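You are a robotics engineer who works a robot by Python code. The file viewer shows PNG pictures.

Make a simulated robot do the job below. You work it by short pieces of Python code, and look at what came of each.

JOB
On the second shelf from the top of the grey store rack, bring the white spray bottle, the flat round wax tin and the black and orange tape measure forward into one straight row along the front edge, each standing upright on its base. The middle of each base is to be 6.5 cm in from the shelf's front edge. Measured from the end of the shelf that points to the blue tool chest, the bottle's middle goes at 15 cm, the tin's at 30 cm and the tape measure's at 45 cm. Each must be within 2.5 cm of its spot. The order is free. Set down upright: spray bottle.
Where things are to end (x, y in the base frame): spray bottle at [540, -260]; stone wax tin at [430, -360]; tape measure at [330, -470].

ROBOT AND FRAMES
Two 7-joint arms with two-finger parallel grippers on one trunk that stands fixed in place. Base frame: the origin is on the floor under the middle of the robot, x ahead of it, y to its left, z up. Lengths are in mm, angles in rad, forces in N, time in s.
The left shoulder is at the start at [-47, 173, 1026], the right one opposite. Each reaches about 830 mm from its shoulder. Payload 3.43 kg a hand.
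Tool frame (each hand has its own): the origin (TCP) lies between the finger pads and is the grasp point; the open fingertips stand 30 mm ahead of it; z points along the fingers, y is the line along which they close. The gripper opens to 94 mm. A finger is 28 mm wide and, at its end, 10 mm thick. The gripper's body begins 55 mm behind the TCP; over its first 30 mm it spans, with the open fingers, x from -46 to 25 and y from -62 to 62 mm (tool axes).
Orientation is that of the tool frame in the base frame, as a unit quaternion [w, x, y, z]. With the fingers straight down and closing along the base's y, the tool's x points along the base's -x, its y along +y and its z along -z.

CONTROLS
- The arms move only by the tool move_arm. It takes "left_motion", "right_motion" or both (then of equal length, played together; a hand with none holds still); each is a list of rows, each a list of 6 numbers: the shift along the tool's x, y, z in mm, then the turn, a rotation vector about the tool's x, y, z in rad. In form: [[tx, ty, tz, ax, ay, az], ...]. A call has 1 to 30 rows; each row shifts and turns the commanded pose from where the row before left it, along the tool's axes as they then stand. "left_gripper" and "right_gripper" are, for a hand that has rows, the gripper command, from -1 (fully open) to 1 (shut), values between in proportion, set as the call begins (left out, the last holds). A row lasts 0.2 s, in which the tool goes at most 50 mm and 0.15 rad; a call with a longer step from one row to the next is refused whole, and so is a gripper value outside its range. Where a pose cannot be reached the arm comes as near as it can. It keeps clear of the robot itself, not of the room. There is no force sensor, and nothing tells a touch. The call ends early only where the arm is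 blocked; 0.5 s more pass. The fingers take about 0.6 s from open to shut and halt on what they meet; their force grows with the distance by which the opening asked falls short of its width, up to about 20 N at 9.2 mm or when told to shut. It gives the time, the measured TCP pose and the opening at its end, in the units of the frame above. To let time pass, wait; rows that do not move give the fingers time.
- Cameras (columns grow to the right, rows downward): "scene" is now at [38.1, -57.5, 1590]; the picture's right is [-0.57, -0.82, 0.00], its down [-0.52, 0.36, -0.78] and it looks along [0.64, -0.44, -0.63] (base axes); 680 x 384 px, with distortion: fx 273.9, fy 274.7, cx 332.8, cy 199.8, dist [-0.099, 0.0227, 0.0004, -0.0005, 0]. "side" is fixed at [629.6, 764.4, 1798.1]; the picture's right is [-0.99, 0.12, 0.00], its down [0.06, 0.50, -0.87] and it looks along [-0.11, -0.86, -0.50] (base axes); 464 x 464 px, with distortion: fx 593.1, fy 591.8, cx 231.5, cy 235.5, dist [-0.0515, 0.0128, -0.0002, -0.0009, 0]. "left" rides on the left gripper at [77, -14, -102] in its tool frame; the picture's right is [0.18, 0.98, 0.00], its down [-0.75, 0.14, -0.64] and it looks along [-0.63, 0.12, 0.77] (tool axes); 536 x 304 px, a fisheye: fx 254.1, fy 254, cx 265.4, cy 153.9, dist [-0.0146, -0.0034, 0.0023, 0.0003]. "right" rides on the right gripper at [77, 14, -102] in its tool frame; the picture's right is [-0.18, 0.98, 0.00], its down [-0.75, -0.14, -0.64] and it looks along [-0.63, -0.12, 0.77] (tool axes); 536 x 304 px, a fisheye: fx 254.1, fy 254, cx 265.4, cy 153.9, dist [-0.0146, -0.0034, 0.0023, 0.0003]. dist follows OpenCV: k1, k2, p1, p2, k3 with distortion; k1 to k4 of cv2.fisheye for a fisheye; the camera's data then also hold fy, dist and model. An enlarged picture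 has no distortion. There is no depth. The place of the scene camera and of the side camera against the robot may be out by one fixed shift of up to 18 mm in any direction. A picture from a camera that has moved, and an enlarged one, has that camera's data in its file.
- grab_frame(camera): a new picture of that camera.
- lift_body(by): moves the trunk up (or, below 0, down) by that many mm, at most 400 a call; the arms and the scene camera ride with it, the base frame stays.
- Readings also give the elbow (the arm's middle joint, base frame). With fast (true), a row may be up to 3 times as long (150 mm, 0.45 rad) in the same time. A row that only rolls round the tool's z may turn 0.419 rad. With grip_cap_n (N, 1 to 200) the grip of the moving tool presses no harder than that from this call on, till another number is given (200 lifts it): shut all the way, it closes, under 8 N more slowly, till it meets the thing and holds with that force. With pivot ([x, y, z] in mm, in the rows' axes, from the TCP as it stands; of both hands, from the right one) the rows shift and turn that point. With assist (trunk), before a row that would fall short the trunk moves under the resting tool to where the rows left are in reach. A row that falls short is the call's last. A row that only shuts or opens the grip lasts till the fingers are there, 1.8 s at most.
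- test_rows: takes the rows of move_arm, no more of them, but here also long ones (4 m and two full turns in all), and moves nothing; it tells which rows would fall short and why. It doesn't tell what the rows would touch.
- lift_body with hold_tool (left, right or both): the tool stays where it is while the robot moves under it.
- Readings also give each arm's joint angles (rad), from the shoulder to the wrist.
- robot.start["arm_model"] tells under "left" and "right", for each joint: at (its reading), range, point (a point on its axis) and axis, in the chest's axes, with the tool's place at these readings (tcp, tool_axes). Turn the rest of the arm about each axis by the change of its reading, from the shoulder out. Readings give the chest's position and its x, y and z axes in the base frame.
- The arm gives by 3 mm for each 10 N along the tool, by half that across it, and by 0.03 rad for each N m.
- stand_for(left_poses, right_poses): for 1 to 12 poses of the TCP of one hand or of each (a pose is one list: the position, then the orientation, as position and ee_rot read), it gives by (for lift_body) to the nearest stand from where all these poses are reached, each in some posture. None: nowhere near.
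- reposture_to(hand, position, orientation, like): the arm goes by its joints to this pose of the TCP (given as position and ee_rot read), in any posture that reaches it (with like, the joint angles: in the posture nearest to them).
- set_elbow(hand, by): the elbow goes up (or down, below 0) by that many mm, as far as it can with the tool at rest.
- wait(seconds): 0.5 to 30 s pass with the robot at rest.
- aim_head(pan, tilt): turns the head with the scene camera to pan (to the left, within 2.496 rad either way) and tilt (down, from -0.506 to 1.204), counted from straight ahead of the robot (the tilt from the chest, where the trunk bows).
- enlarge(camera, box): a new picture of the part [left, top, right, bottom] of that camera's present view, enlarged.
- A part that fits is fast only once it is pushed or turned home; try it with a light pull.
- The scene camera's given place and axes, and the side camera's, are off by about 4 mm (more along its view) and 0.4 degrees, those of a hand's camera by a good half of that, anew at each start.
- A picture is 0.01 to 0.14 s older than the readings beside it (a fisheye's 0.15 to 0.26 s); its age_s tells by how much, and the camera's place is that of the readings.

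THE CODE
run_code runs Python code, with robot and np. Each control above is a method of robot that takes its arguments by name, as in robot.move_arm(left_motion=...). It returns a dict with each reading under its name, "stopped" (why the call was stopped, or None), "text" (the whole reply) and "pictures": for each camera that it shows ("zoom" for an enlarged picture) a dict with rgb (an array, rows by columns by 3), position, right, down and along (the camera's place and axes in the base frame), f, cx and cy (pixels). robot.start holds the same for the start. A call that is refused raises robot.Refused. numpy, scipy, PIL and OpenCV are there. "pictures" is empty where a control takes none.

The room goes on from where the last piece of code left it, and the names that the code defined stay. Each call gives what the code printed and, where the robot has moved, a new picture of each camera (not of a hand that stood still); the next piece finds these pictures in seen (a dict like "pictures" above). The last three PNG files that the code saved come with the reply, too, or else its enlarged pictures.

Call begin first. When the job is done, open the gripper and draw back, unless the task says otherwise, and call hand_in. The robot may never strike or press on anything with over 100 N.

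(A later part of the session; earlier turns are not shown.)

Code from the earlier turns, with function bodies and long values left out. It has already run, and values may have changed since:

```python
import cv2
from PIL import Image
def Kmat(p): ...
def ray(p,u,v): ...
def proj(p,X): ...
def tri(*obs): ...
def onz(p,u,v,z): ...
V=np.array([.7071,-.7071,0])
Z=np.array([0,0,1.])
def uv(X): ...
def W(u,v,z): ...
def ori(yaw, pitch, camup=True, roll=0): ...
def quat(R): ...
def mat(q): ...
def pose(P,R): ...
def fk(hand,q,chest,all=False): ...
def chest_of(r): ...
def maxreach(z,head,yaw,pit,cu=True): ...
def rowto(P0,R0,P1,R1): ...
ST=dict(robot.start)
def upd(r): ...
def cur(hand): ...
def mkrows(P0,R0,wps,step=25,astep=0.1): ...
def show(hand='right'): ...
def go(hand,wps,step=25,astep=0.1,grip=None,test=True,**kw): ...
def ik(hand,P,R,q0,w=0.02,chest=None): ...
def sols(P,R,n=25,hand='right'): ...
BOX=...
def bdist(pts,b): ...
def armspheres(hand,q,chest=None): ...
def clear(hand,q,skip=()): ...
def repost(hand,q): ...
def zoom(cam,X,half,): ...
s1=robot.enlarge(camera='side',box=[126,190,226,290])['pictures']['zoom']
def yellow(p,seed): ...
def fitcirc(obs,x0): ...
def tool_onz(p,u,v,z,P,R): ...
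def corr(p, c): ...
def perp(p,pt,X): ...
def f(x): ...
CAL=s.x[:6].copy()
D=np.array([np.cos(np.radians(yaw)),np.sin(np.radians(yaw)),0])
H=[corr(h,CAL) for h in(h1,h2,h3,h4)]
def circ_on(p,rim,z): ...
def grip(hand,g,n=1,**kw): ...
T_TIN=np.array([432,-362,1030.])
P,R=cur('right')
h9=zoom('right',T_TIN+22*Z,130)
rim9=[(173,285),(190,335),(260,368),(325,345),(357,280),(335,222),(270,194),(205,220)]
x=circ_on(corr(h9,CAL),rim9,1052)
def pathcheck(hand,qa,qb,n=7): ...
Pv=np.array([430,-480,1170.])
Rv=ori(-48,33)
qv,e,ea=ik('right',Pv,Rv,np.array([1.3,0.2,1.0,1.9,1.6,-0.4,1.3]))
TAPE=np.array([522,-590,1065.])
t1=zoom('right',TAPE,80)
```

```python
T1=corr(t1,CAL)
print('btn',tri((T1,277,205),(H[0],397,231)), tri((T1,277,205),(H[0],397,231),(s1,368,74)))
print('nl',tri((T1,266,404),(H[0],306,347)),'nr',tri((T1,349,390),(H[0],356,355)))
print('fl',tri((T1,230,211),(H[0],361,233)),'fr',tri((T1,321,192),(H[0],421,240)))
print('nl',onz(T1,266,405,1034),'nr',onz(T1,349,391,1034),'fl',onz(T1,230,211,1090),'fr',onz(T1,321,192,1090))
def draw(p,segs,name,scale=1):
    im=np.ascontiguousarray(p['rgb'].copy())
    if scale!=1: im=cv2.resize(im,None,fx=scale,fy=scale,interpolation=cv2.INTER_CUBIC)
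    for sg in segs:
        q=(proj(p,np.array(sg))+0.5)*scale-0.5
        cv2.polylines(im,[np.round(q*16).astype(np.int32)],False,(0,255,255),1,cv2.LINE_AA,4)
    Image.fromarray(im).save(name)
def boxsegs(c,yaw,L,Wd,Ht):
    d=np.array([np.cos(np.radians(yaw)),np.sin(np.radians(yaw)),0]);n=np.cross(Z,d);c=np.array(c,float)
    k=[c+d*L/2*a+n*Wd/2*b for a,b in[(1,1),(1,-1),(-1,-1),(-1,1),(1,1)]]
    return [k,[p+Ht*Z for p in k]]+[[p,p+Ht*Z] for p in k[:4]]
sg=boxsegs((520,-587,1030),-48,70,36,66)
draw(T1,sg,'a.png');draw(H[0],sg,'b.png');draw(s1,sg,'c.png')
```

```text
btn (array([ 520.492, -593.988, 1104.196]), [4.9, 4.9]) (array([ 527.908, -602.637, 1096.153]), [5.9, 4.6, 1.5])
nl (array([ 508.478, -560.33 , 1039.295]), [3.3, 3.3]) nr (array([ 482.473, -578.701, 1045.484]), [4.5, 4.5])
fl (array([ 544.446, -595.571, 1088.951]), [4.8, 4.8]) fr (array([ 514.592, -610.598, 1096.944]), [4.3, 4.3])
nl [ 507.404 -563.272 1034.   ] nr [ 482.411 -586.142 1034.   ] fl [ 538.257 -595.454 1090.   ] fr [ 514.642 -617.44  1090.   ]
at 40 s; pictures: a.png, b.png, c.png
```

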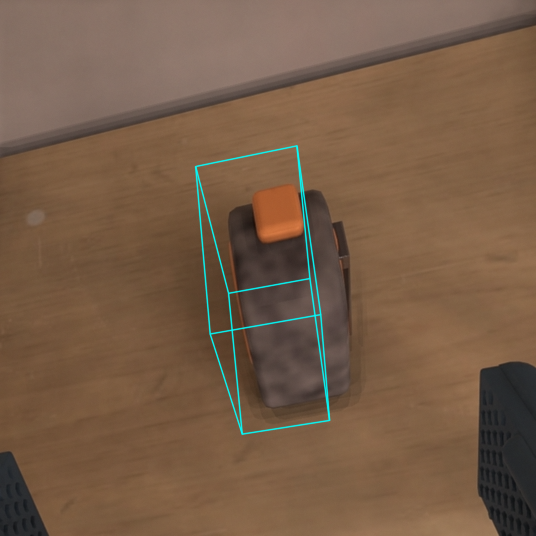

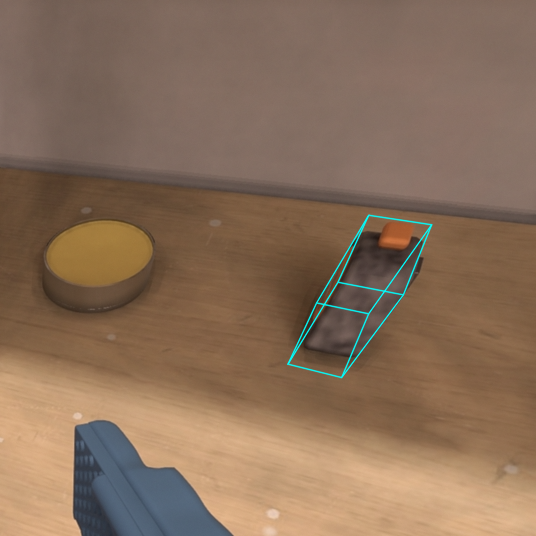

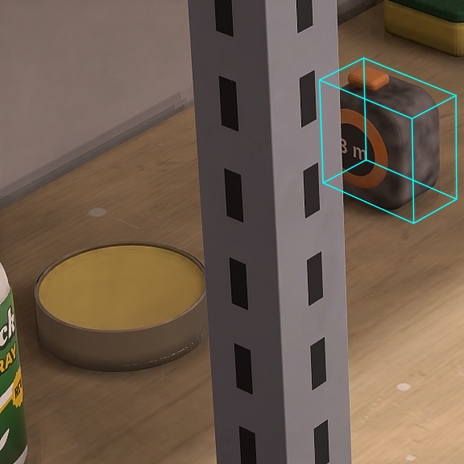

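```python
TAPE=np.array([518,-597,1063.]); yaw,pit=-47,33
D=np.array([np.cos(np.radians(yaw)),np.sin(np.radians(yaw)),0]); Rg=ori(yaw,pit)
r=go('right',[(TAPE-62*D+35*Z,Rg)],step=15); print(clear('right',np.array(ST['right_joint angles'])))
t2=zoom('right',TAPE,120); T2=corr(t2,CAL)
draw(T2,boxsegs((518,-597,1030),-47,66,35,64),'a.png')
```

```text
right P [ 475.6 -550.6 1099.9] uv [ 402.34   227.828 1099.9  ] yaw -47.6 pitch 33.1 ytilt -0.0 gap 94.1 q [1.147, 0.349, 0.904, 1.628, 1.384, -0.677, 1.477] elbow [74.4, -374.5, 1296.3] chest [-47.5, -0.5, 1064.8] stopped None t 42.4
(47, 'shelf', 'finger')
at 42 s; pictures: scene, right, side, a.png
```

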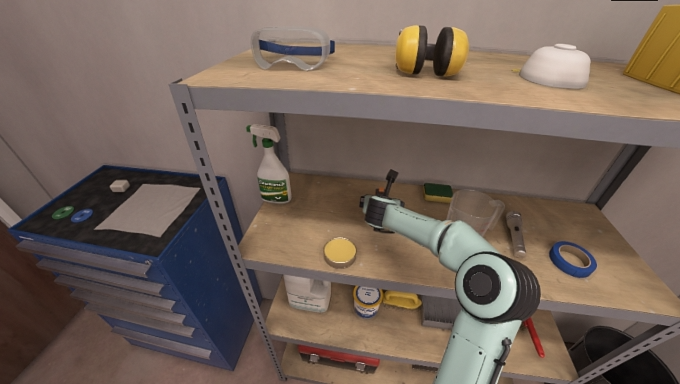

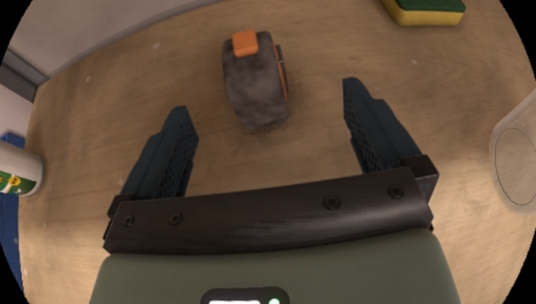

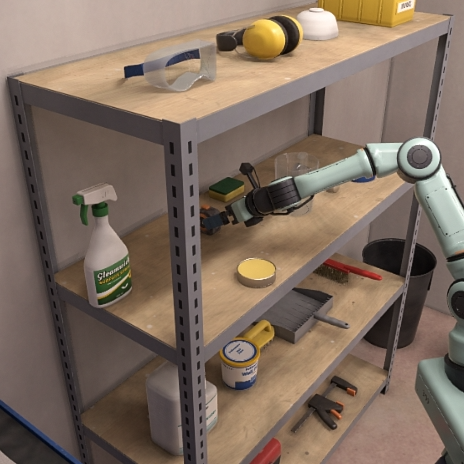

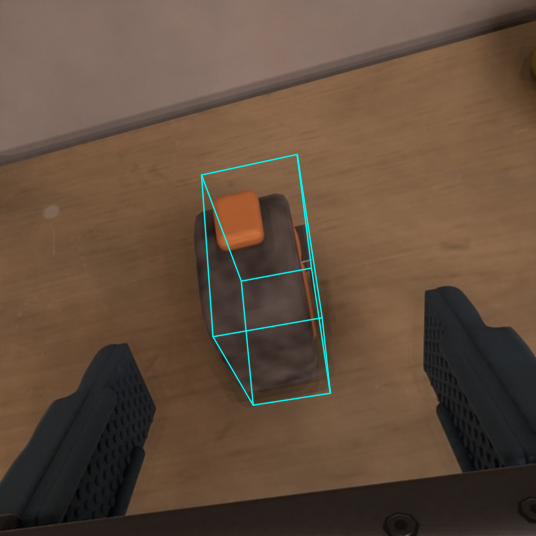

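```python
TAPE=np.array([520,-595,1063.])
Pg=np.r_[(TAPE-6*D)[:2],1068.]
r=go('right',[(Pg-20*D+8*Z,Rg)],step=10)
r=go('right',[(Pg,Rg)],step=6)
t3=zoom('right',TAPE,130)
r=grip('right',0.3,3)
r=grip('right',1,4,grip_cap_n=12)
t4=zoom('right',TAPE,130)
s7=zoom('side',TAPE,40)
```

```text
right P [ 502.5 -576.8 1076.9] uv [ 401.845  265.375 1076.9  ] yaw -46.6 pitch 33.2 ytilt -0.0 gap 94.1 q [1.082, 0.492, 0.866, 1.482, 1.344, -0.675, 1.401] elbow [99.0, -396.4, 1263.1] chest [-47.6, -0.4, 1064.8] stopped None t 43.8
right P [ 516.  -590.3 1066.7] uv [ 401.845  284.466 1066.7  ] yaw -47.2 pitch 32.6 ytilt -0.0 gap 94.1 q [1.045, 0.559, 0.845, 1.398, 1.323, -0.681, 1.375] elbow [112.1, -402.4, 1246.2] chest [-47.6, -0.3, 1064.8] stopped None t 45.1
right P [ 516.1 -590.4 1066.9] uv [ 401.845  284.608 1066.9  ] yaw -47.0 pitch 32.7 ytilt -0.1 gap 44.8 q [1.044, 0.559, 0.845, 1.396, 1.325, -0.681, 1.374] elbow [115.8, -402.5, 1248.1] chest [-47.7, -0.3, 1064.8] stopped None t 46.2
right P [ 516.1 -590.4 1066.9] uv [ 401.845  284.608 1066.9  ] yaw -47.0 pitch 32.7 ytilt -0.1 gap 44.9 q [1.044, 0.559, 0.845, 1.396, 1.325, -0.681, 1.372] elbow [115.8, -402.5, 1248.1] chest [-47.6, -0.3, 1064.8] stopped None t 47.2
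at 47 s; pictures: scene, right, side, 222_zoom.png, 226_zoom.png, 228_zoom.png
```

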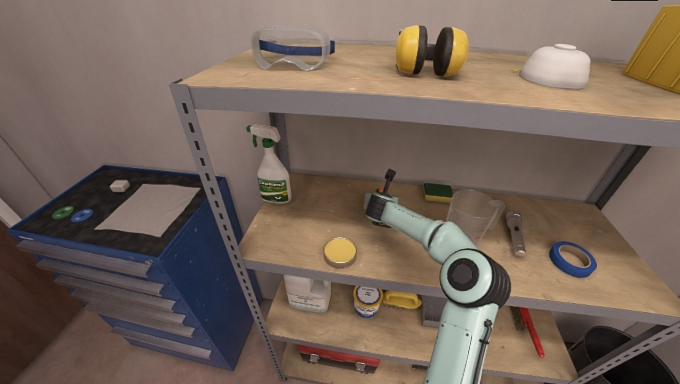

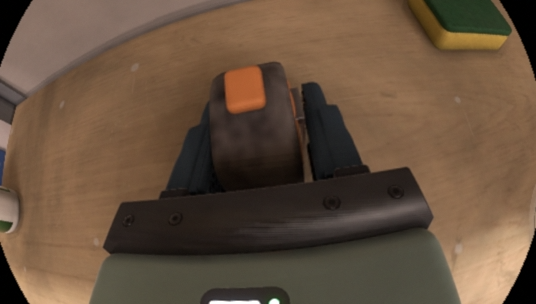

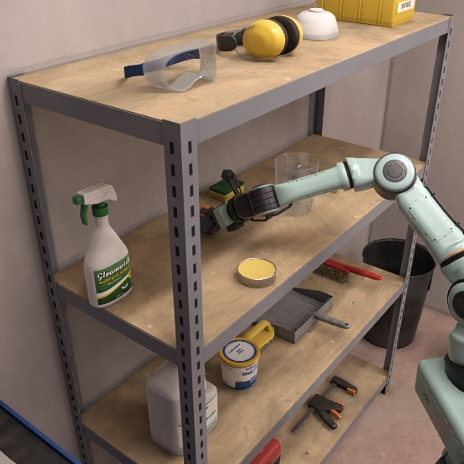

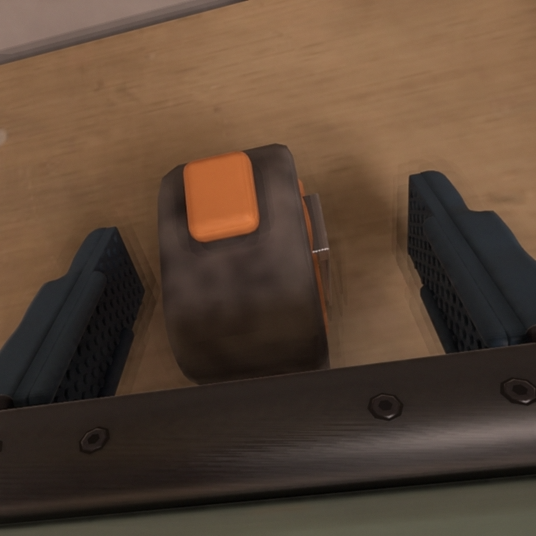

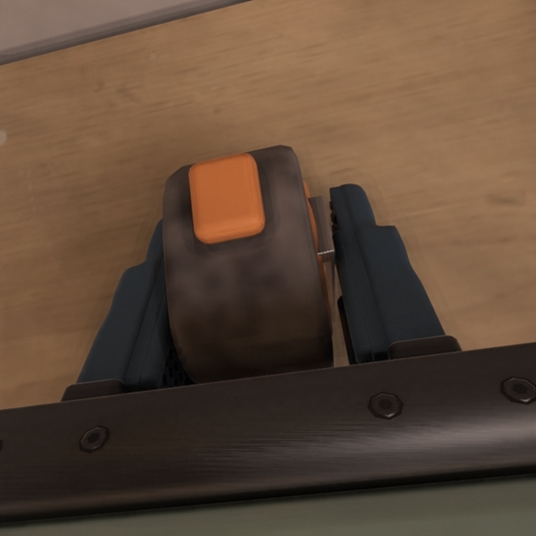

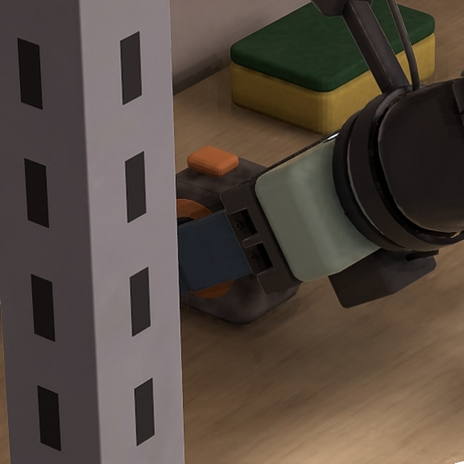

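```python
r=grip('right',1,2,grip_cap_n=200)
Pgrasp,Rgrasp=cur('right')
base=np.r_[(Pgrasp+5*D-2.5*Rgrasp[:,1])[:2],1030]; print(base)
off=Rgrasp.T@(base-Pgrasp)
T_TAPE=np.array([328,-469,1030.]); Pp=T_TAPE-Rgrasp@off
r=go('right',[(Pgrasp+25*Z,Rgrasp)],step=7)
t5=zoom('right',TAPE+25*Z,130)
r=go('right',[((Pgrasp+Pp)/2+25*Z,Rgrasp)],step=20); print(clear('right',np.array(ST['right_joint angles'])))
r=go('right',[(Pp+22*Z,Rgrasp)],step=20); print(clear('right',np.array(ST['right_joint angles'])))
s8=zoom('side',T_TAPE+45*Z,40)
```

```text
right P [ 516.1 -590.4 1066.9] uv [ 401.845  284.608 1066.9  ] yaw -47.0 pitch 32.7 ytilt -0.1 gap 44.7 q [1.044, 0.559, 0.845, 1.396, 1.325, -0.681, 1.372] elbow [115.8, -402.5, 1248.1] chest [-47.7, -0.3, 1064.8] stopped None t 47.7
[ 521.342 -592.355 1030.   ]
right P [ 516.  -589.6 1092. ] uv [ 401.35   283.971 1092.   ] yaw -47.1 pitch 32.8 ytilt -0.0 gap 44.7 q [1.04, 0.529, 0.864, 1.361, 1.415, -0.696, 1.279] elbow [110.6, -400.8, 1255.2] chest [-47.5, -0.5, 1064.8] stopped None t 49.1
right P [ 419.4 -529.2 1090. ] uv [ 426.947  172.957 1090.   ] yaw -47.1 pitch 32.8 ytilt -0.0 gap 44.7 q [1.269, 0.131, 0.862, 1.899, 1.267, -0.515, 1.749] elbow [47.3, -330.9, 1336.4] chest [-47.5, -0.6, 1064.8] stopped None t 50.8
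(38, 'shelf', 'finger')
right P [ 321.6 -467.2 1090.6] uv [ 452.261   59.962 1090.6  ] yaw -47.0 pitch 32.7 ytilt -0.1 gap 44.7 q [1.223, -0.295, 0.641, 2.327, 0.852, -0.3, 2.365] elbow [-0.6, -218.4, 1383.7] chest [-48.0, -0.2, 1064.6] stopped None t 52.4
(39, 'shelf', 'finger')
at 52 s; pictures: scene, right, side, 234_zoom.png, 240_zoom.png
```

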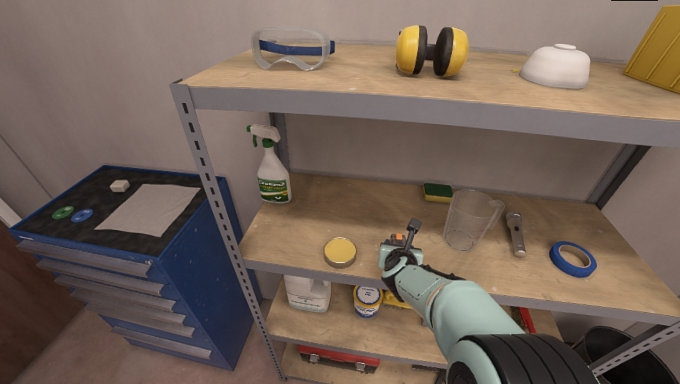

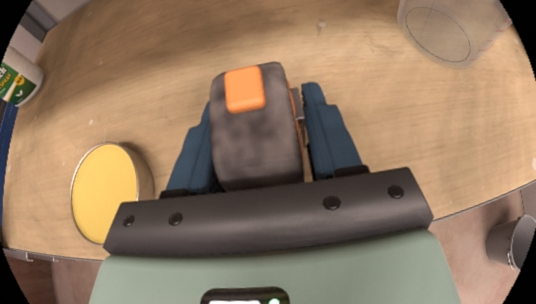

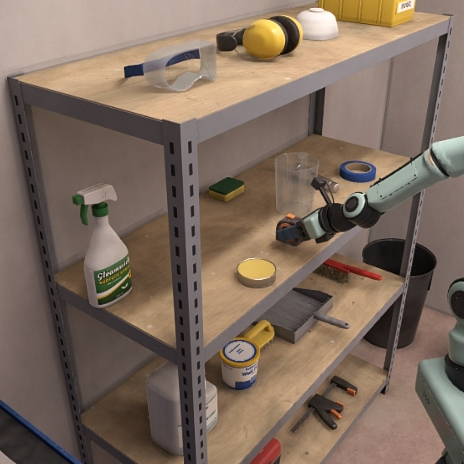

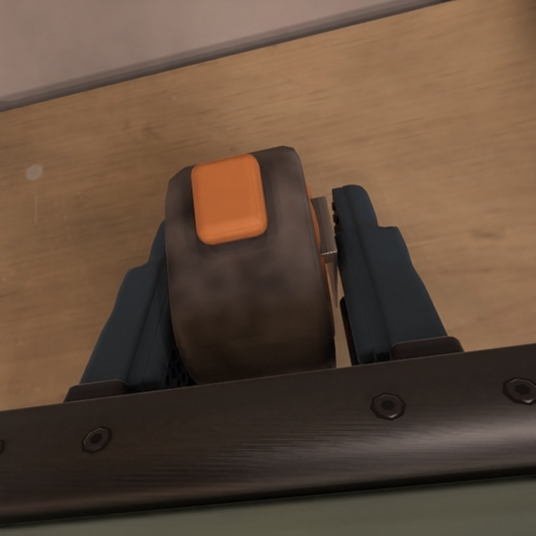

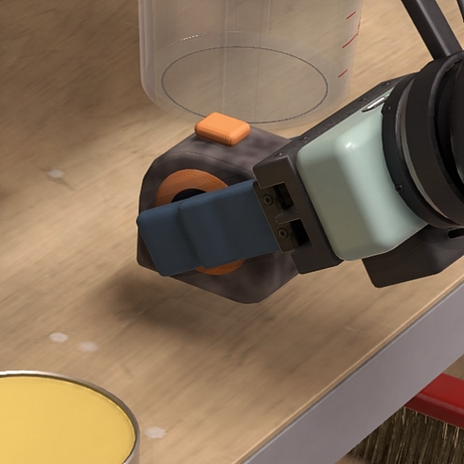

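```python
Pp=Pp+2*V
r=go('right',[(Pp+6*Z,Rgrasp)],step=6)
r=go('right',[(Pp-1*Z,Rgrasp)],step=2.5)
P,R=cur('right')
if P[2]>Pp[2]-0.3: r=go('right',[(np.r_[P[:2],Pp[2]-1],R)],step=2.5)
s8=zoom('side',T_TAPE+30*Z,40)
r=grip('right',-0.15,3)
r=grip('right',-0.7,3)
P,R=cur('right')
r=go('right',[(P-25*D+30*Z,R),(P-30*D+90*Z,R)],step=12)
t6=zoom('right',T_TAPE+30*Z,130)
s9=zoom('side',T_TAPE+30*Z,40)
```

```text
right P [ 324.3 -467.9 1072.3] uv [ 450.847   62.366 1072.3  ] yaw -47.1 pitch 32.5 ytilt -0.2 gap 44.7 q [1.176, -0.223, 0.616, 2.349, 0.77, -0.393, 2.431] elbow [2.1, -237.9, 1378.0] chest [-47.8, -0.5, 1064.6] stopped None t 53.4
right P [ 325.5 -469.5 1066.9] uv [ 451.13    64.346 1066.9  ] yaw -47.3 pitch 32.3 ytilt -0.1 gap 44.7 q [1.166, -0.201, 0.609, 2.354, 0.745, -0.419, 2.449] elbow [6.1, -243.4, 1377.3] chest [-47.8, -0.5, 1064.6] stopped None t 54.4
right P [ 325.5 -469.4 1066.9] uv [ 451.059   64.275 1066.9  ] yaw -47.1 pitch 32.4 ytilt -0.1 gap 44.7 q [1.166, -0.201, 0.609, 2.354, 0.745, -0.419, 2.447] elbow [6.1, -243.4, 1377.3] chest [-47.8, -0.4, 1064.6] stopped None t 54.7
right P [ 325.2 -468.8 1064.7] uv [ 450.847   63.639 1064.7  ] yaw -47.0 pitch 32.8 ytilt 0.0 gap 53.9 q [1.175, -0.201, 0.616, 2.349, 0.766, -0.41, 2.426] elbow [6.1, -243.4, 1377.3] chest [-47.9, -0.3, 1064.6] stopped None t 55.7
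right P [ 325.2 -468.8 1064.7] uv [ 450.847   63.639 1064.7  ] yaw -47.0 pitch 32.8 ytilt 0.0 gap 79.7 q [1.175, -0.201, 0.616, 2.349, 0.764, -0.41, 2.426] elbow [6.1, -243.4, 1377.3] chest [-47.9, -0.3, 1064.6] stopped None t 56.7
right P [ 305.7 -446.4 1156.8] uv [ 448.796   34.012 1156.8  ] yaw -47.0 pitch 32.8 ytilt 0.0 gap 79.7 q [1.491, -0.642, 0.717, 2.269, 0.993, 0.112, 2.351] elbow [11.6, -104.8, 1377.2] chest [-49.5, -0.4, 1062.9] stopped None t 59.2
at 59 s; pictures: scene, right, side, 249_zoom.png, 255_zoom.png, 257_zoom.png
```

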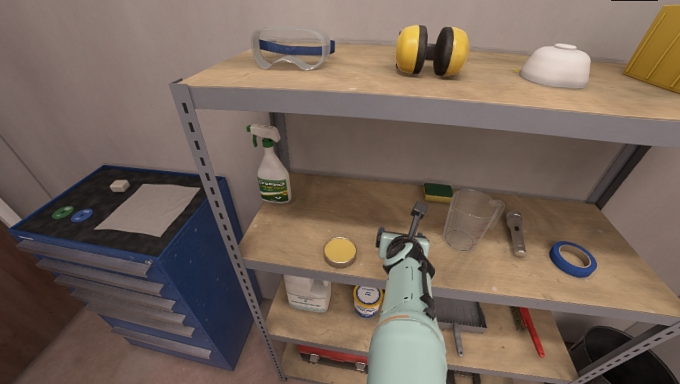

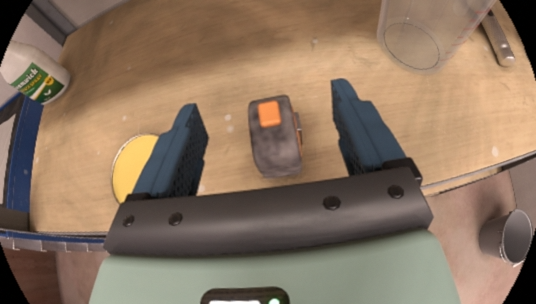

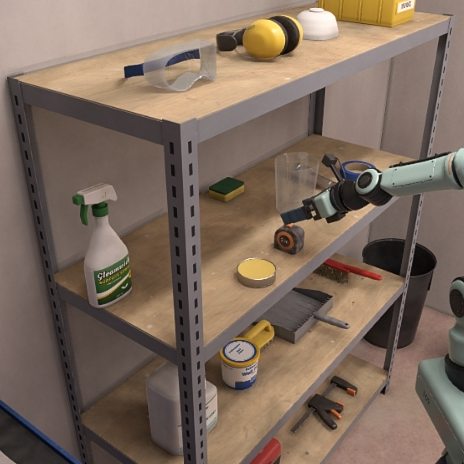

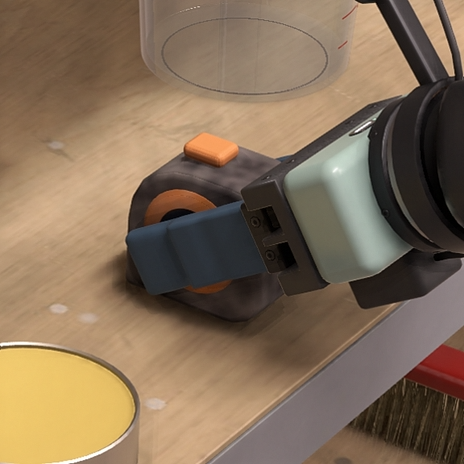

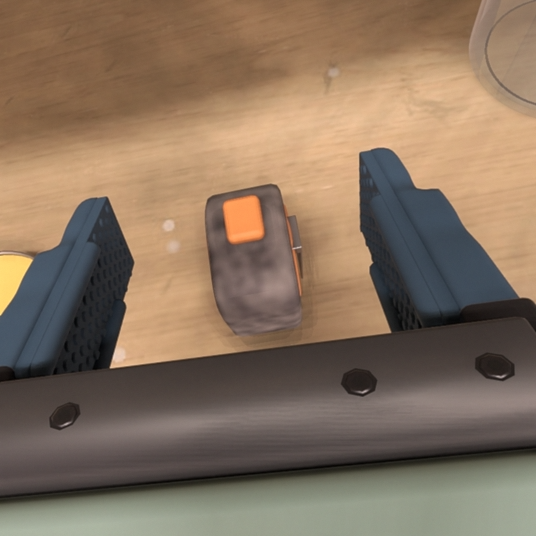

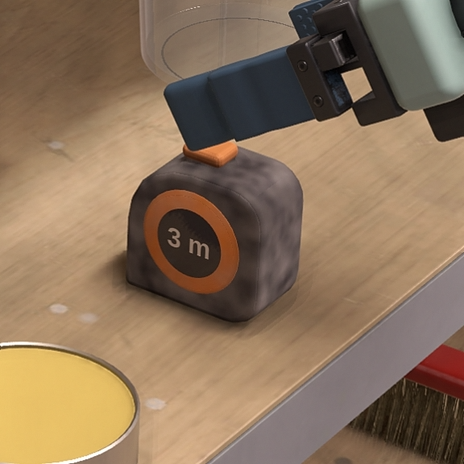

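```python
BOX['tape']=((428,30,1030),(475,102,1103))
BOT=np.array([765,-327,1160.])
bs=zoom('side',BOT,70); bc=zoom('scene',BOT,80)
Pv=np.array([540,-290,1250.]);Rv=ori(-11,-5)
qv,e,ea=ik('right',Pv,Rv,np.array([0.7,0.3,0.8,1.7,0.6,-0.7,2.0]));print(qv,e,ea)
pathcheck('right',np.array(ST['right_joint angles']),qv)
```

```text
[ 0.836  0.15   0.897  1.958  0.233 -0.728  2.473] 0.00023623811879011592 8.556229262555723e-07
0.0 [ 306. -447. 1155.] [ 449.   34. 1155.] [ 0.571 -0.617 -0.542] elbow [  11. -105. 1376.] (37, 'tape', 'finger')
0.2 [ 343. -443. 1163.] [ 420.   58. 1163.] [ 0.646 -0.586 -0.489] elbow [   1. -146. 1383.] (40, 'tape', 'finger')
0.3 [ 386. -431. 1174.] [ 381.   79. 1174.] [ 0.733 -0.54  -0.413] elbow [  -2. -187. 1384.] (53, 'tape', 'finger')
0.5 [ 430. -409. 1188.] [ 334.   95. 1188.] [ 0.822 -0.474 -0.316] elbow [   4. -226. 1380.] (68, 'tape', 'body')
0.7 [ 473. -377. 1206.] [ 282.  103. 1206.] [ 0.9   -0.389 -0.198] elbow [  18. -262. 1371.] (96, 'tape', 'body')
0.8 [ 510. -337. 1227.] [ 227.  101. 1227.] [ 0.955 -0.291 -0.062] elbow [  39. -291. 1357.] (96, 'top', 'cam')
1.0 [ 540. -290. 1250.] [ 173.   89. 1250.] [ 0.978 -0.19   0.087] elbow [  67. -313. 1341.] (76, 'post', 'finger')
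at 59 s; pictures: 260_zoom.png, 262_zoom.png
```

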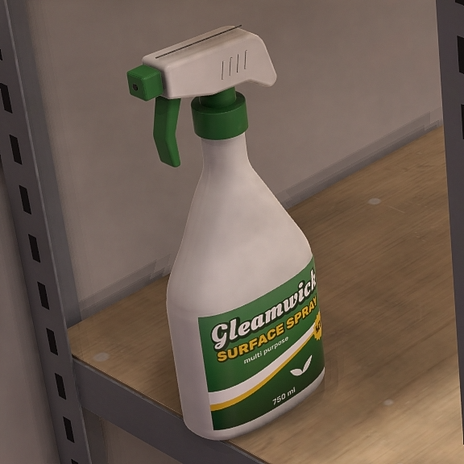

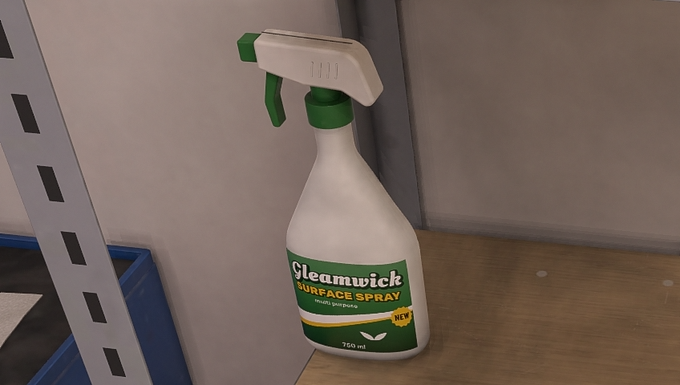

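```python
q0=np.array(ST['right_joint angles'])
P,R=cur('right')
q1,e,ea=ik('right',np.array([350,-420,1215.]),ori(-38,25),0.7*q0+0.3*qv);print(q1,e,ea)
pathcheck('right',q0,q1,4);pathcheck('right',q1,qv,4)
for q in(q1,qv):
    r=repost('right',q)
    if r['stopped'] or np.abs(np.array(ST['right_joint angles'])-q).max()>0.5: print(r['text']);break
BV1=r['pictures'].get('right') or robot.grab_frame(camera='right')['pictures']['right']
b1=zoom('right',(765,-327,1230),80)
```

```text
[ 1.299 -0.598  0.677  2.166  0.809  0.066  2.455] 7.390287945572209e-05 2.839542695667015e-07
0.0 [ 306. -447. 1155.] [ 449.   34. 1155.] [ 0.571 -0.617 -0.542] elbow [  11. -105. 1376.] (37, 'tape', 'finger')
0.3 [ 321. -439. 1174.] [ 432.   40. 1174.] [ 0.621 -0.6   -0.505] elbow [   1. -110. 1378.] (50, 'tape', 'finger')
0.7 [ 336. -430. 1194.] [ 416.   44. 1194.] [ 0.668 -0.581 -0.465] elbow [  -9. -115. 1380.] (70, 'tape', 'finger')
1.0 [ 350. -420. 1215.] [ 399.   47. 1215.] [ 0.714 -0.558 -0.423] elbow [ -19. -121. 1381.] (77, 'top', 'cam')
0.0 [ 350. -420. 1215.] [ 399.   47. 1215.] [ 0.714 -0.558 -0.423] elbow [ -19. -121. 1381.] (77, 'top', 'cam')
0.3 [ 418. -404. 1218.] [ 340.   83. 1218.] [ 0.826 -0.473 -0.307] elbow [ -11. -198. 1384.] (82, 'top', 'cam')
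0.7 [ 486. -359. 1230.] [ 259.  100. 1230.] [ 0.931 -0.341 -0.133] elbow [  19. -265. 1370.] (86, 'top', 'cam')
1.0 [ 540. -290. 1250.] [ 173.   89. 1250.] [ 0.978 -0.19   0.087] elbow [  67. -313. 1341.] (76, 'post', 'finger')
right P [ 350.4 -420.9 1214.7] uv [ 399.158   47.588 1214.7  ] yaw -38.3 pitch 25.1 ytilt -0.0 gap 79.7 q [1.309, -0.6, 0.684, 2.166, 0.808, 0.066, 2.461] elbow [-18.2, -119.8, 1384.1] chest [-49.2, -0.6, 1063.1] stopped None t 60.2
   wanted [ 1.299 -0.598  0.677  2.166  0.809  0.066  2.455] (78, 'top', 'cam')
right P [ 540.6 -290.1 1250.8] uv [ 172.179   89.59  1250.8  ] yaw -11.0 pitch -4.9 ytilt 0.2 gap 79.7 q [0.799, 0.143, 0.853, 1.962, 0.234, -0.728, 2.48] elbow [66.7, -308.1, 1343.1] chest [-47.2, -1.1, 1065.5] stopped None t 62.2
   wanted [ 0.836  0.15   0.897  1.958  0.233 -0.728  2.473] (76, 'post', 'finger')
at 62 s; pictures: scene, right, side, 267_zoom.png
```

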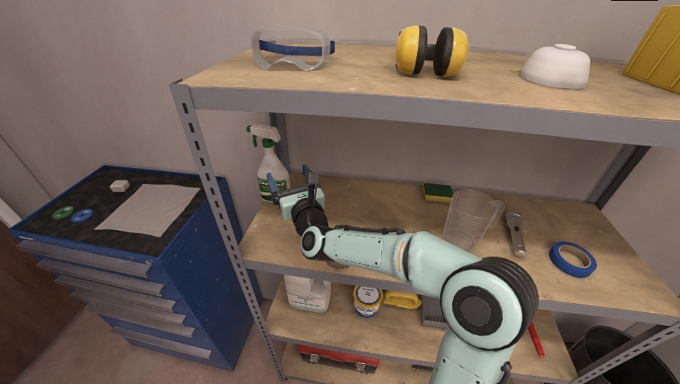

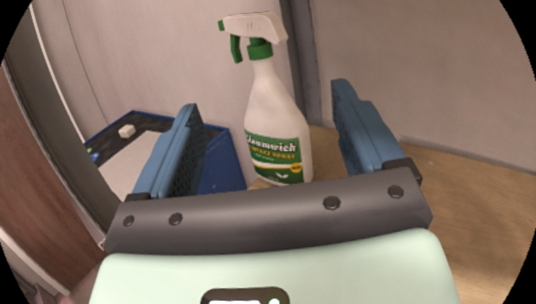

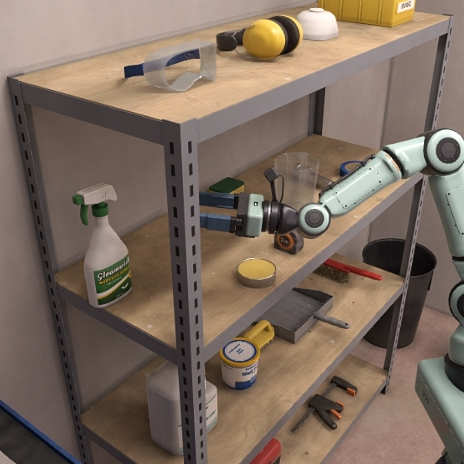

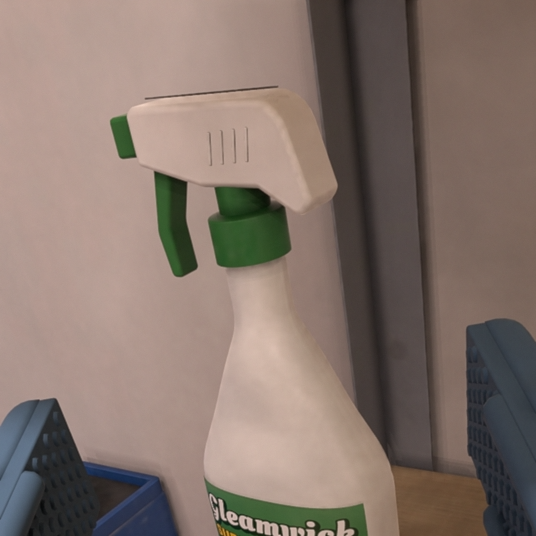

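```python
B1=corr(b1,CAL)
def sh(p,d=(-1,-4,4)): q=dict(p); q['position']=p['position']+np.array(d); return q
BS,BC=sh(bs),sh(bc)
for nm,a_,b_,c_ in[('trig',(186,274),(171,164),(279,125)),('collar bot',(253,253),(221,127),(330,119)),('collar top',(248,217),(219,102),(328,99)),('neck',(260,300),(225,152),(335,142)),('tail',(320,203),(270,82),(373,101)),('ridge front',(146,98),(155,57),(268,32)),('ridge back',(277,86),(240,27),(351,42))]:
    print(nm,tri((B1,*a_),(BS,*b_)),tri((B1,*a_),(BS,*b_),(BC,*c_)))
N=tri((B1,260,300),(BS,225,152))[0]
def onplane(p,pt,X0,n):
    o,d=ray(p,*pt); return o+d*((X0-o)@n)/(d@n)
n=np.r_[(N-B1['position'])[:2],0];n/=np.linalg.norm(n); l=np.cross(Z,n)
for a_,b_ in[((210,225),(288,215)),((217,262),(291,247)),((226,272),(286,262)),((233,305),(288,297)),((235,325),(293,315)),((226,365),(320,352)),((212,420),(357,410)),((205,470),(390,465))]:
    A_,B_=onplane(B1,a_,N,n),onplane(B1,b_,N,n); print('L %.1f z %.0f  R %.1f z %.0f'%((A_-N)@l,A_[2],(B_-N)@l,B_[2]))
```

```text
trig (array([ 790.456, -292.5  , 1236.422]), [0.5, 0.5]) (array([ 788.596, -294.312, 1233.442]), [4.1, 2.5, 5.9])
collar bot (array([ 762.018, -321.701, 1244.899]), [1.0, 1.0]) (array([ 760.127, -323.427, 1241.936]), [4.4, 2.2, 6.0])
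collar top (array([ 761.366, -322.597, 1260.465]), [0.1, 0.1]) (array([ 759.497, -324.264, 1257.634]), [3.6, 2.8, 5.7])
neck (array([ 761.349, -321.603, 1226.068]), [0.3, 0.3]) (array([ 759.55 , -323.673, 1223.074]), [3.9, 2.9, 6.0])
tail (array([ 731.881, -346.451, 1262.963]), [2.2, 2.2]) (array([ 730.377, -347.284, 1260.707]), [4.5, 1.6, 4.6])
ridge front (array([ 790.88 , -292.547, 1307.736]), [0.6, 0.6]) (array([ 788.396, -296.667, 1304.388]), [5.6, 3.2, 7.1])
ridge back (array([ 745.282, -339.002, 1303.692]), [1.3, 1.3]) (array([ 743.556, -341.061, 1301.291]), [4.1, 2.0, 4.9])
L 15.4 z 1260  R -17.7 z 1258
L 15.6 z 1245  R -17.0 z 1245
L 12.6 z 1240  R -13.9 z 1240
L 12.4 z 1226  R -12.4 z 1225
L 13.3 z 1217  R -13.4 z 1216
L 21.1 z 1199  R -23.2 z 1197
L 33.4 z 1173  R -37.4 z 1165
L 42.7 z 1147  R -51.1 z 1131
at 62 s; pictures: none, as the robot has not moved
```

```python
NECK=np.array([761.3,-321.7,1227.]); yaw,pit=-1,0
D=np.array([np.cos(np.radians(yaw)),np.sin(np.radians(yaw)),0]); Rg=ori(yaw,pit)
Pg=NECK-15*D
P,R=cur('right')
rows,_=mkrows(P,R,[(Pg-70*D,Rg),(Pg,Rg),(Pg+25*Z,Rg),((524,-257,1250),Rg),((524,-257,1227),Rg)],step=40)
print(robot.test_rows(right_motion=rows)['text'])
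r=go('right',[(Pg-70*D,Rg)],step=20,grip=-0.3); print(clear('right',np.array(ST['right_joint angles'])))
b2=zoom('right',NECK+15*Z,110)
bs2=zoom('side',NECK-40*D,55)
```

```text
every row is in reach
right P [ 675.1 -319.6 1227. ] uv [  97.933  205.554 1227.   ] yaw -1.1 pitch 0.2 ytilt -0.2 gap 61.0 q [0.613, 0.592, 0.771, 1.312, 0.117, -0.278, 2.279] elbow [173.8, -352.1, 1252.9] chest [-47.0, -1.2, 1065.5] stopped None t 64.3
(16, 'bottle', 'finger')
at 64 s; pictures: scene, right, side, 273_zoom.png, 275_zoom.png
```

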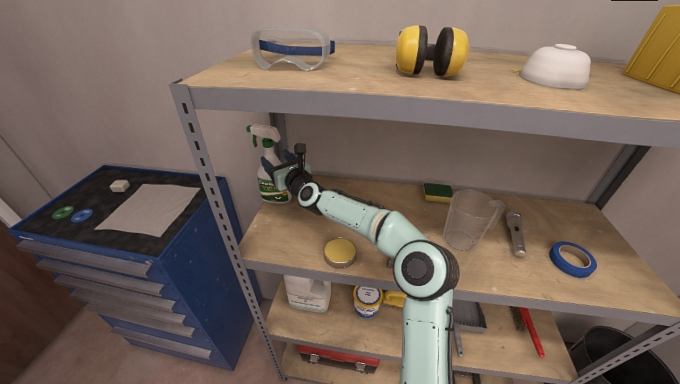

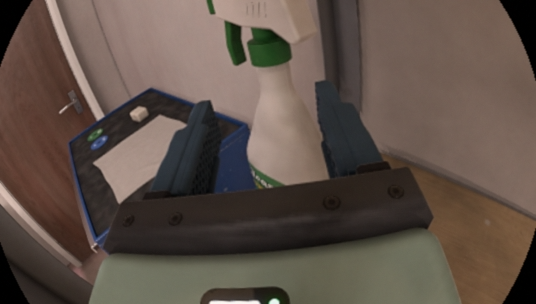

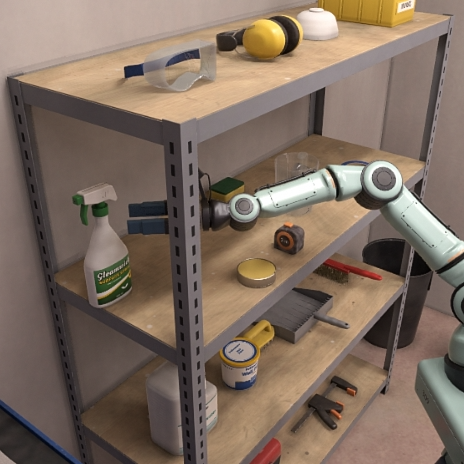

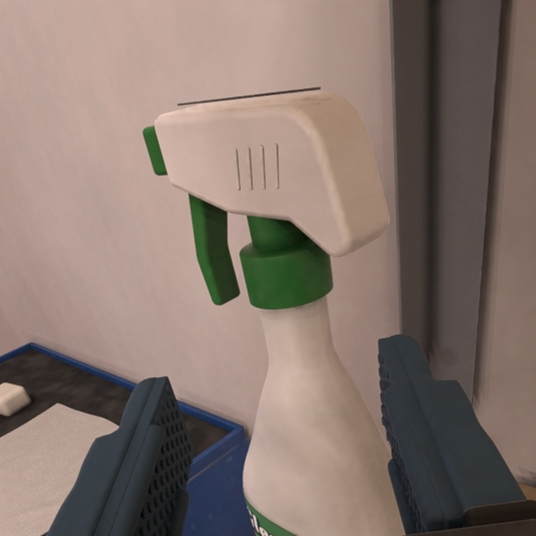

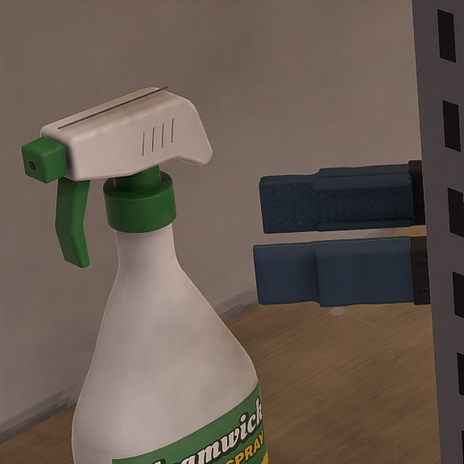

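```python
P,R=cur('right'); B2=corr(b2,CAL); BS2=sh(bs2)
tips=[(14,-40.5,30),(-14,-40.5,30),(14,30.5,30),(-14,30.5,30)]; obsd=np.array([(253,249),(258,304),(260,180),(264,231)])
pr=proj(BS2,[P+R@np.array(t_) for t_ in tips]); print(pr,pr-obsd)
dd=(obsd-pr).mean(0); BS2['cx']+=dd[0];BS2['cy']+=dd[1]
for nm,a_,b_ in[('trig',(227,301),(77,263)),('collar bot',(291,290),(141,217)),('neck',(300,350),(146,252)),('tail',(361,243),(200,162))]:
    X,e=tri((B2,*a_),(BS2,*b_)); print(nm,X,e,'tool',R.T@(X-P))
print(tri((B2,227,301),(B1,186,274)),tri((B2,291,290),(B1,253,253)))
def ring(c,r): a=np.linspace(0,2*np.pi,40); return np.array(c)+r*np.stack([np.cos(a),np.sin(a),0*a],1)
sg=[ring((761.3,-321.7,1244),16.5),ring((761.3,-321.7,1260),16.5),ring((761.3,-321.7,1226),12.5)]
draw(B2,sg,'a.png',2);draw(BS2,sg,'b.png',2)
```

```text
[[257.242 256.313]
 [262.563 308.128]
 [264.186 187.835]
 [269.166 237.861]] [[4.242 7.313]
 [4.563 4.128]
 [4.186 7.835]
 [5.166 6.861]]
trig [ 790.287 -299.463 1229.763] [0.9, 0.9] tool [  3.028 -22.422 114.757]
collar bot [ 761.625 -328.367 1238.211] [1.6, 1.6] tool [11.478  7.02  86.649]
neck [ 760.794 -329.043 1216.13 ] [0.6, 0.6] tool [-10.603   7.775  85.895]
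tail [ 732.991 -351.625 1256.392] [3.3, 3.3] tool [29.646 30.79  58.43 ]
(array([ 806.461, -295.405, 1229.221]), [4.4, 4.4]) (array([ 772.373, -326.18 , 1239.875]), [4.4, 4.4])
at 64 s; pictures: a.png, b.png
```

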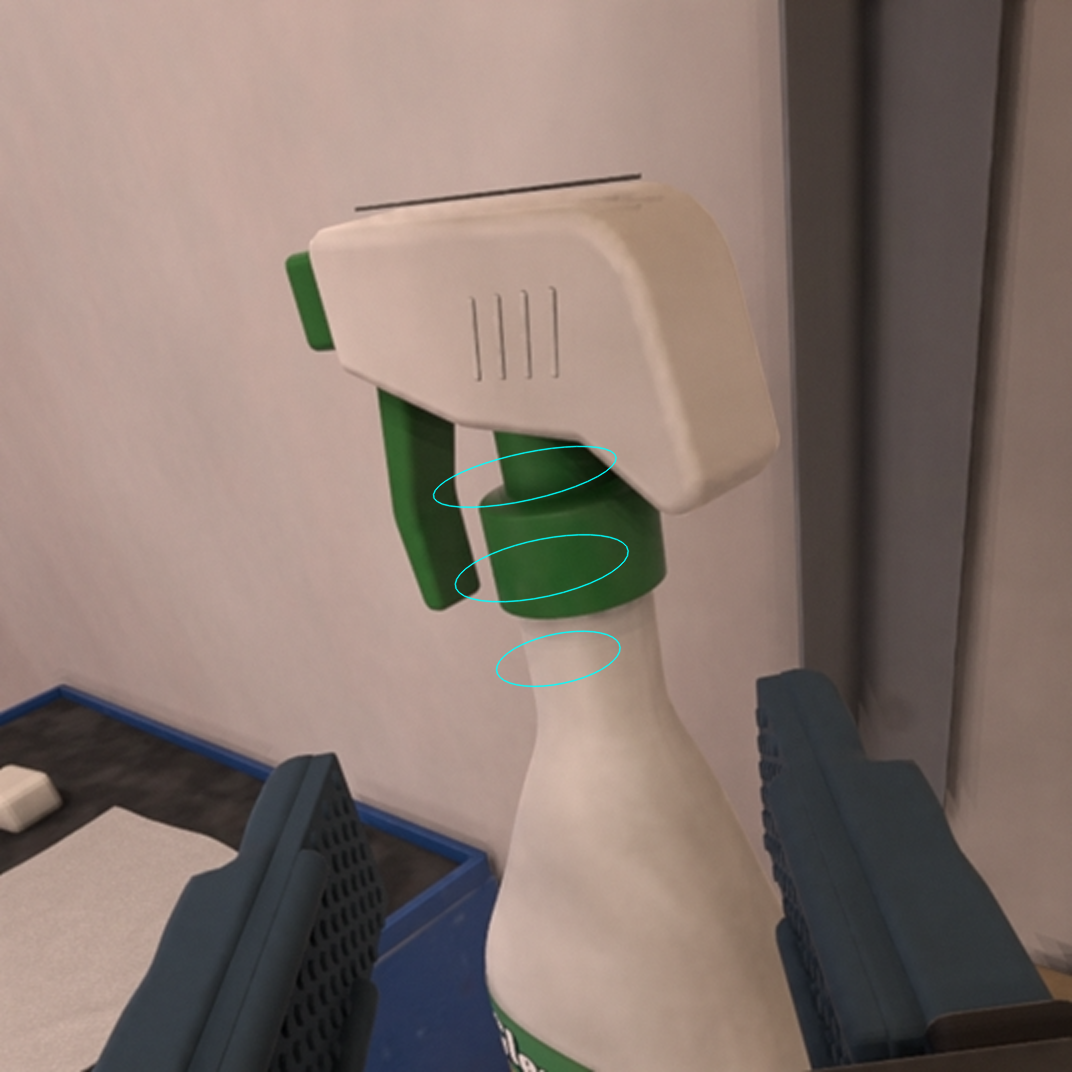

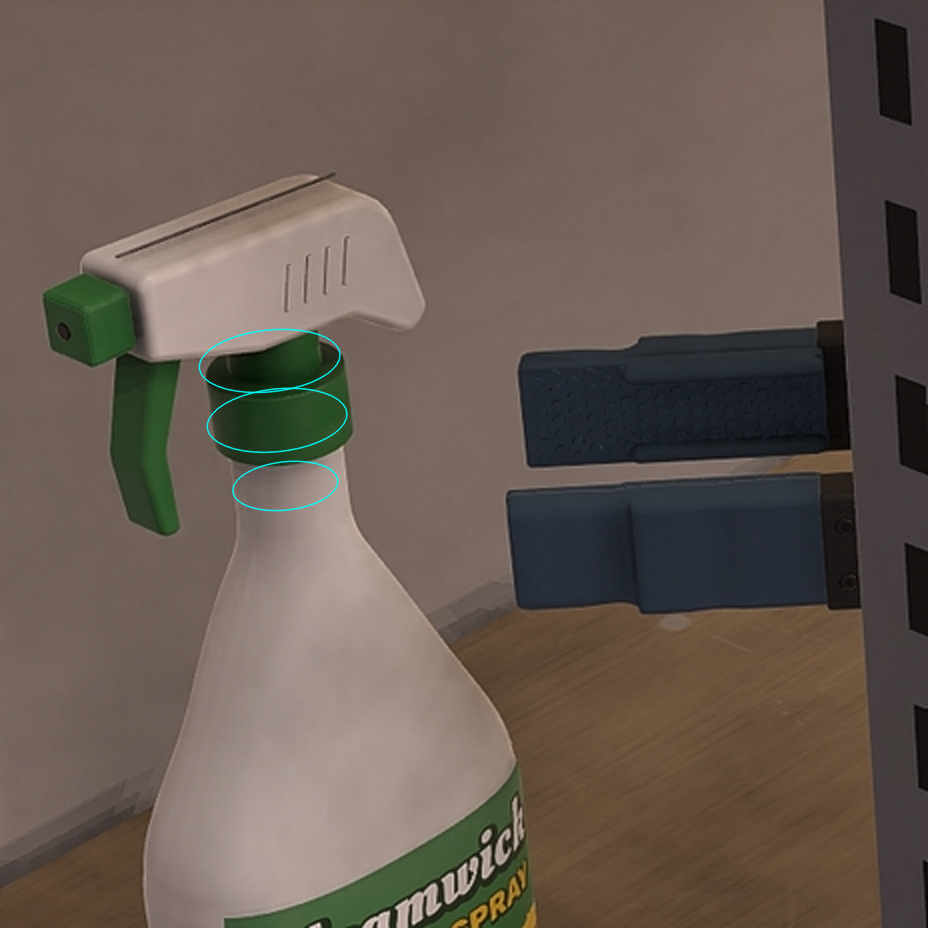

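```python
NECK=np.array([761.5,-328.4,1220.5]); Pg=NECK-15*D
r=go('right',[(Pg-55*D,Rg),(Pg-28*D,Rg)],step=9)
def bottleview(nm):
    b=zoom('right',NECK+15*Z,120); s_=zoom('side',NECK-20*D,45)
    return corr(b,CAL),sh(s_)
B3,BS3=bottleview('3')
sg=[ring((761.5,-328.4,1238),16.5),ring((761.5,-328.4,1254),16.5),ring((761.5,-328.4,1220),12.5)]
draw(B3,sg,'a.png',1.5);draw(BS3,[],'b.png',1.5)
```

```text
right P [ 717.4 -327.3 1220.8] uv [  73.468  240.909 1220.8  ] yaw -0.6 pitch -0.2 ytilt 0.2 gap 61.0 q [0.487, 0.744, 0.7, 1.028, 0.119, -0.159, 2.218] elbow [212.9, -334.7, 1220.5] chest [-47.2, -1.1, 1065.5] stopped None t 66.1
at 66 s; pictures: scene, right, side, a.png, b.png
```

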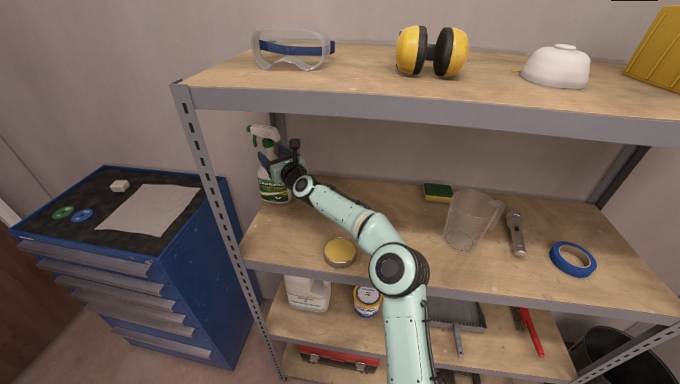

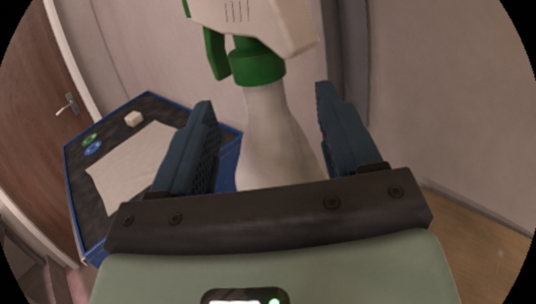

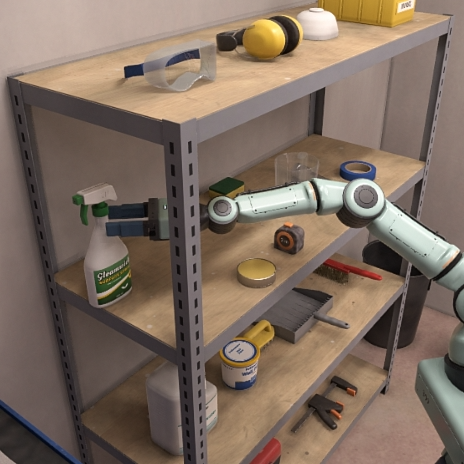

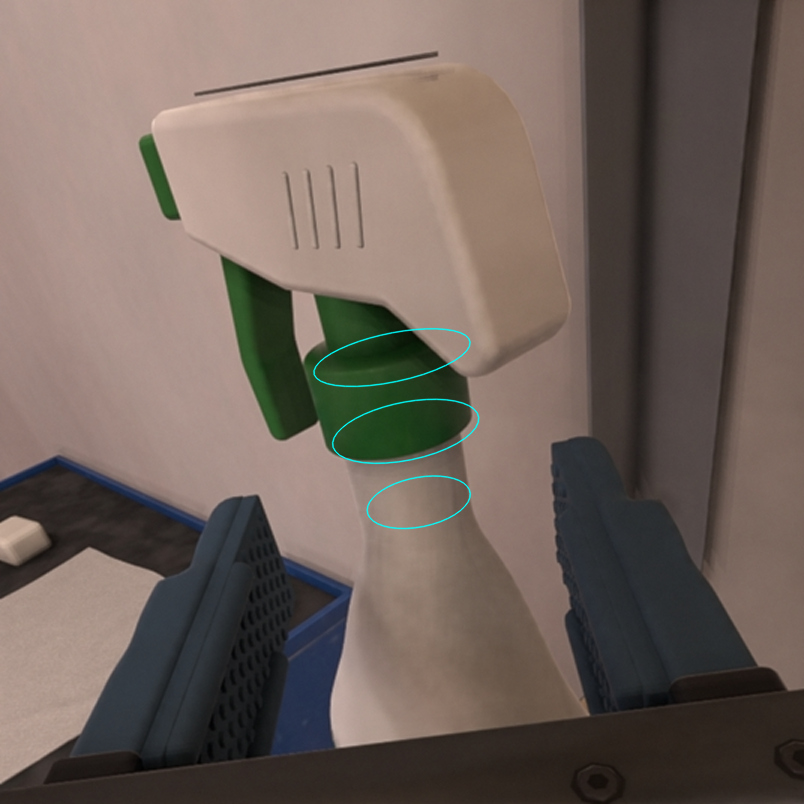

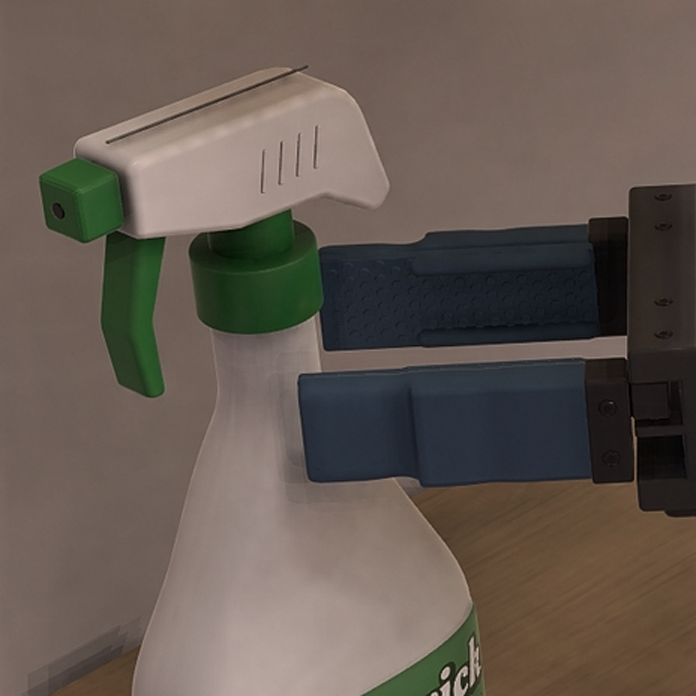

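```python
NECK=np.array([761.5,-327.0,1221.]); Pg=NECK-14*D
r=go('right',[(Pg,Rg)],step=6)
B4,BS4=bottleview('4')
sg=[ring((761.5,-327,1238.5),16.5),ring((761.5,-327,1255),16.5),ring((761.5,-327,1220),12.5)]
draw(B4,sg,'a.png',1.5);draw(BS4,[],'b.png',1.5)
```

```text
right P [ 748.3 -327.4 1220.8] uv [  51.689  262.829 1220.8  ] yaw -1.0 pitch 0.2 ytilt -0.3 gap 61.0 q [0.325, 0.853, 0.524, 0.74, 0.202, -0.026, 2.206] elbow [245.8, -301.0, 1198.8] chest [-47.1, -1.0, 1065.5] stopped None t 67.6
at 68 s; pictures: scene, right, side, a.png, b.png
```

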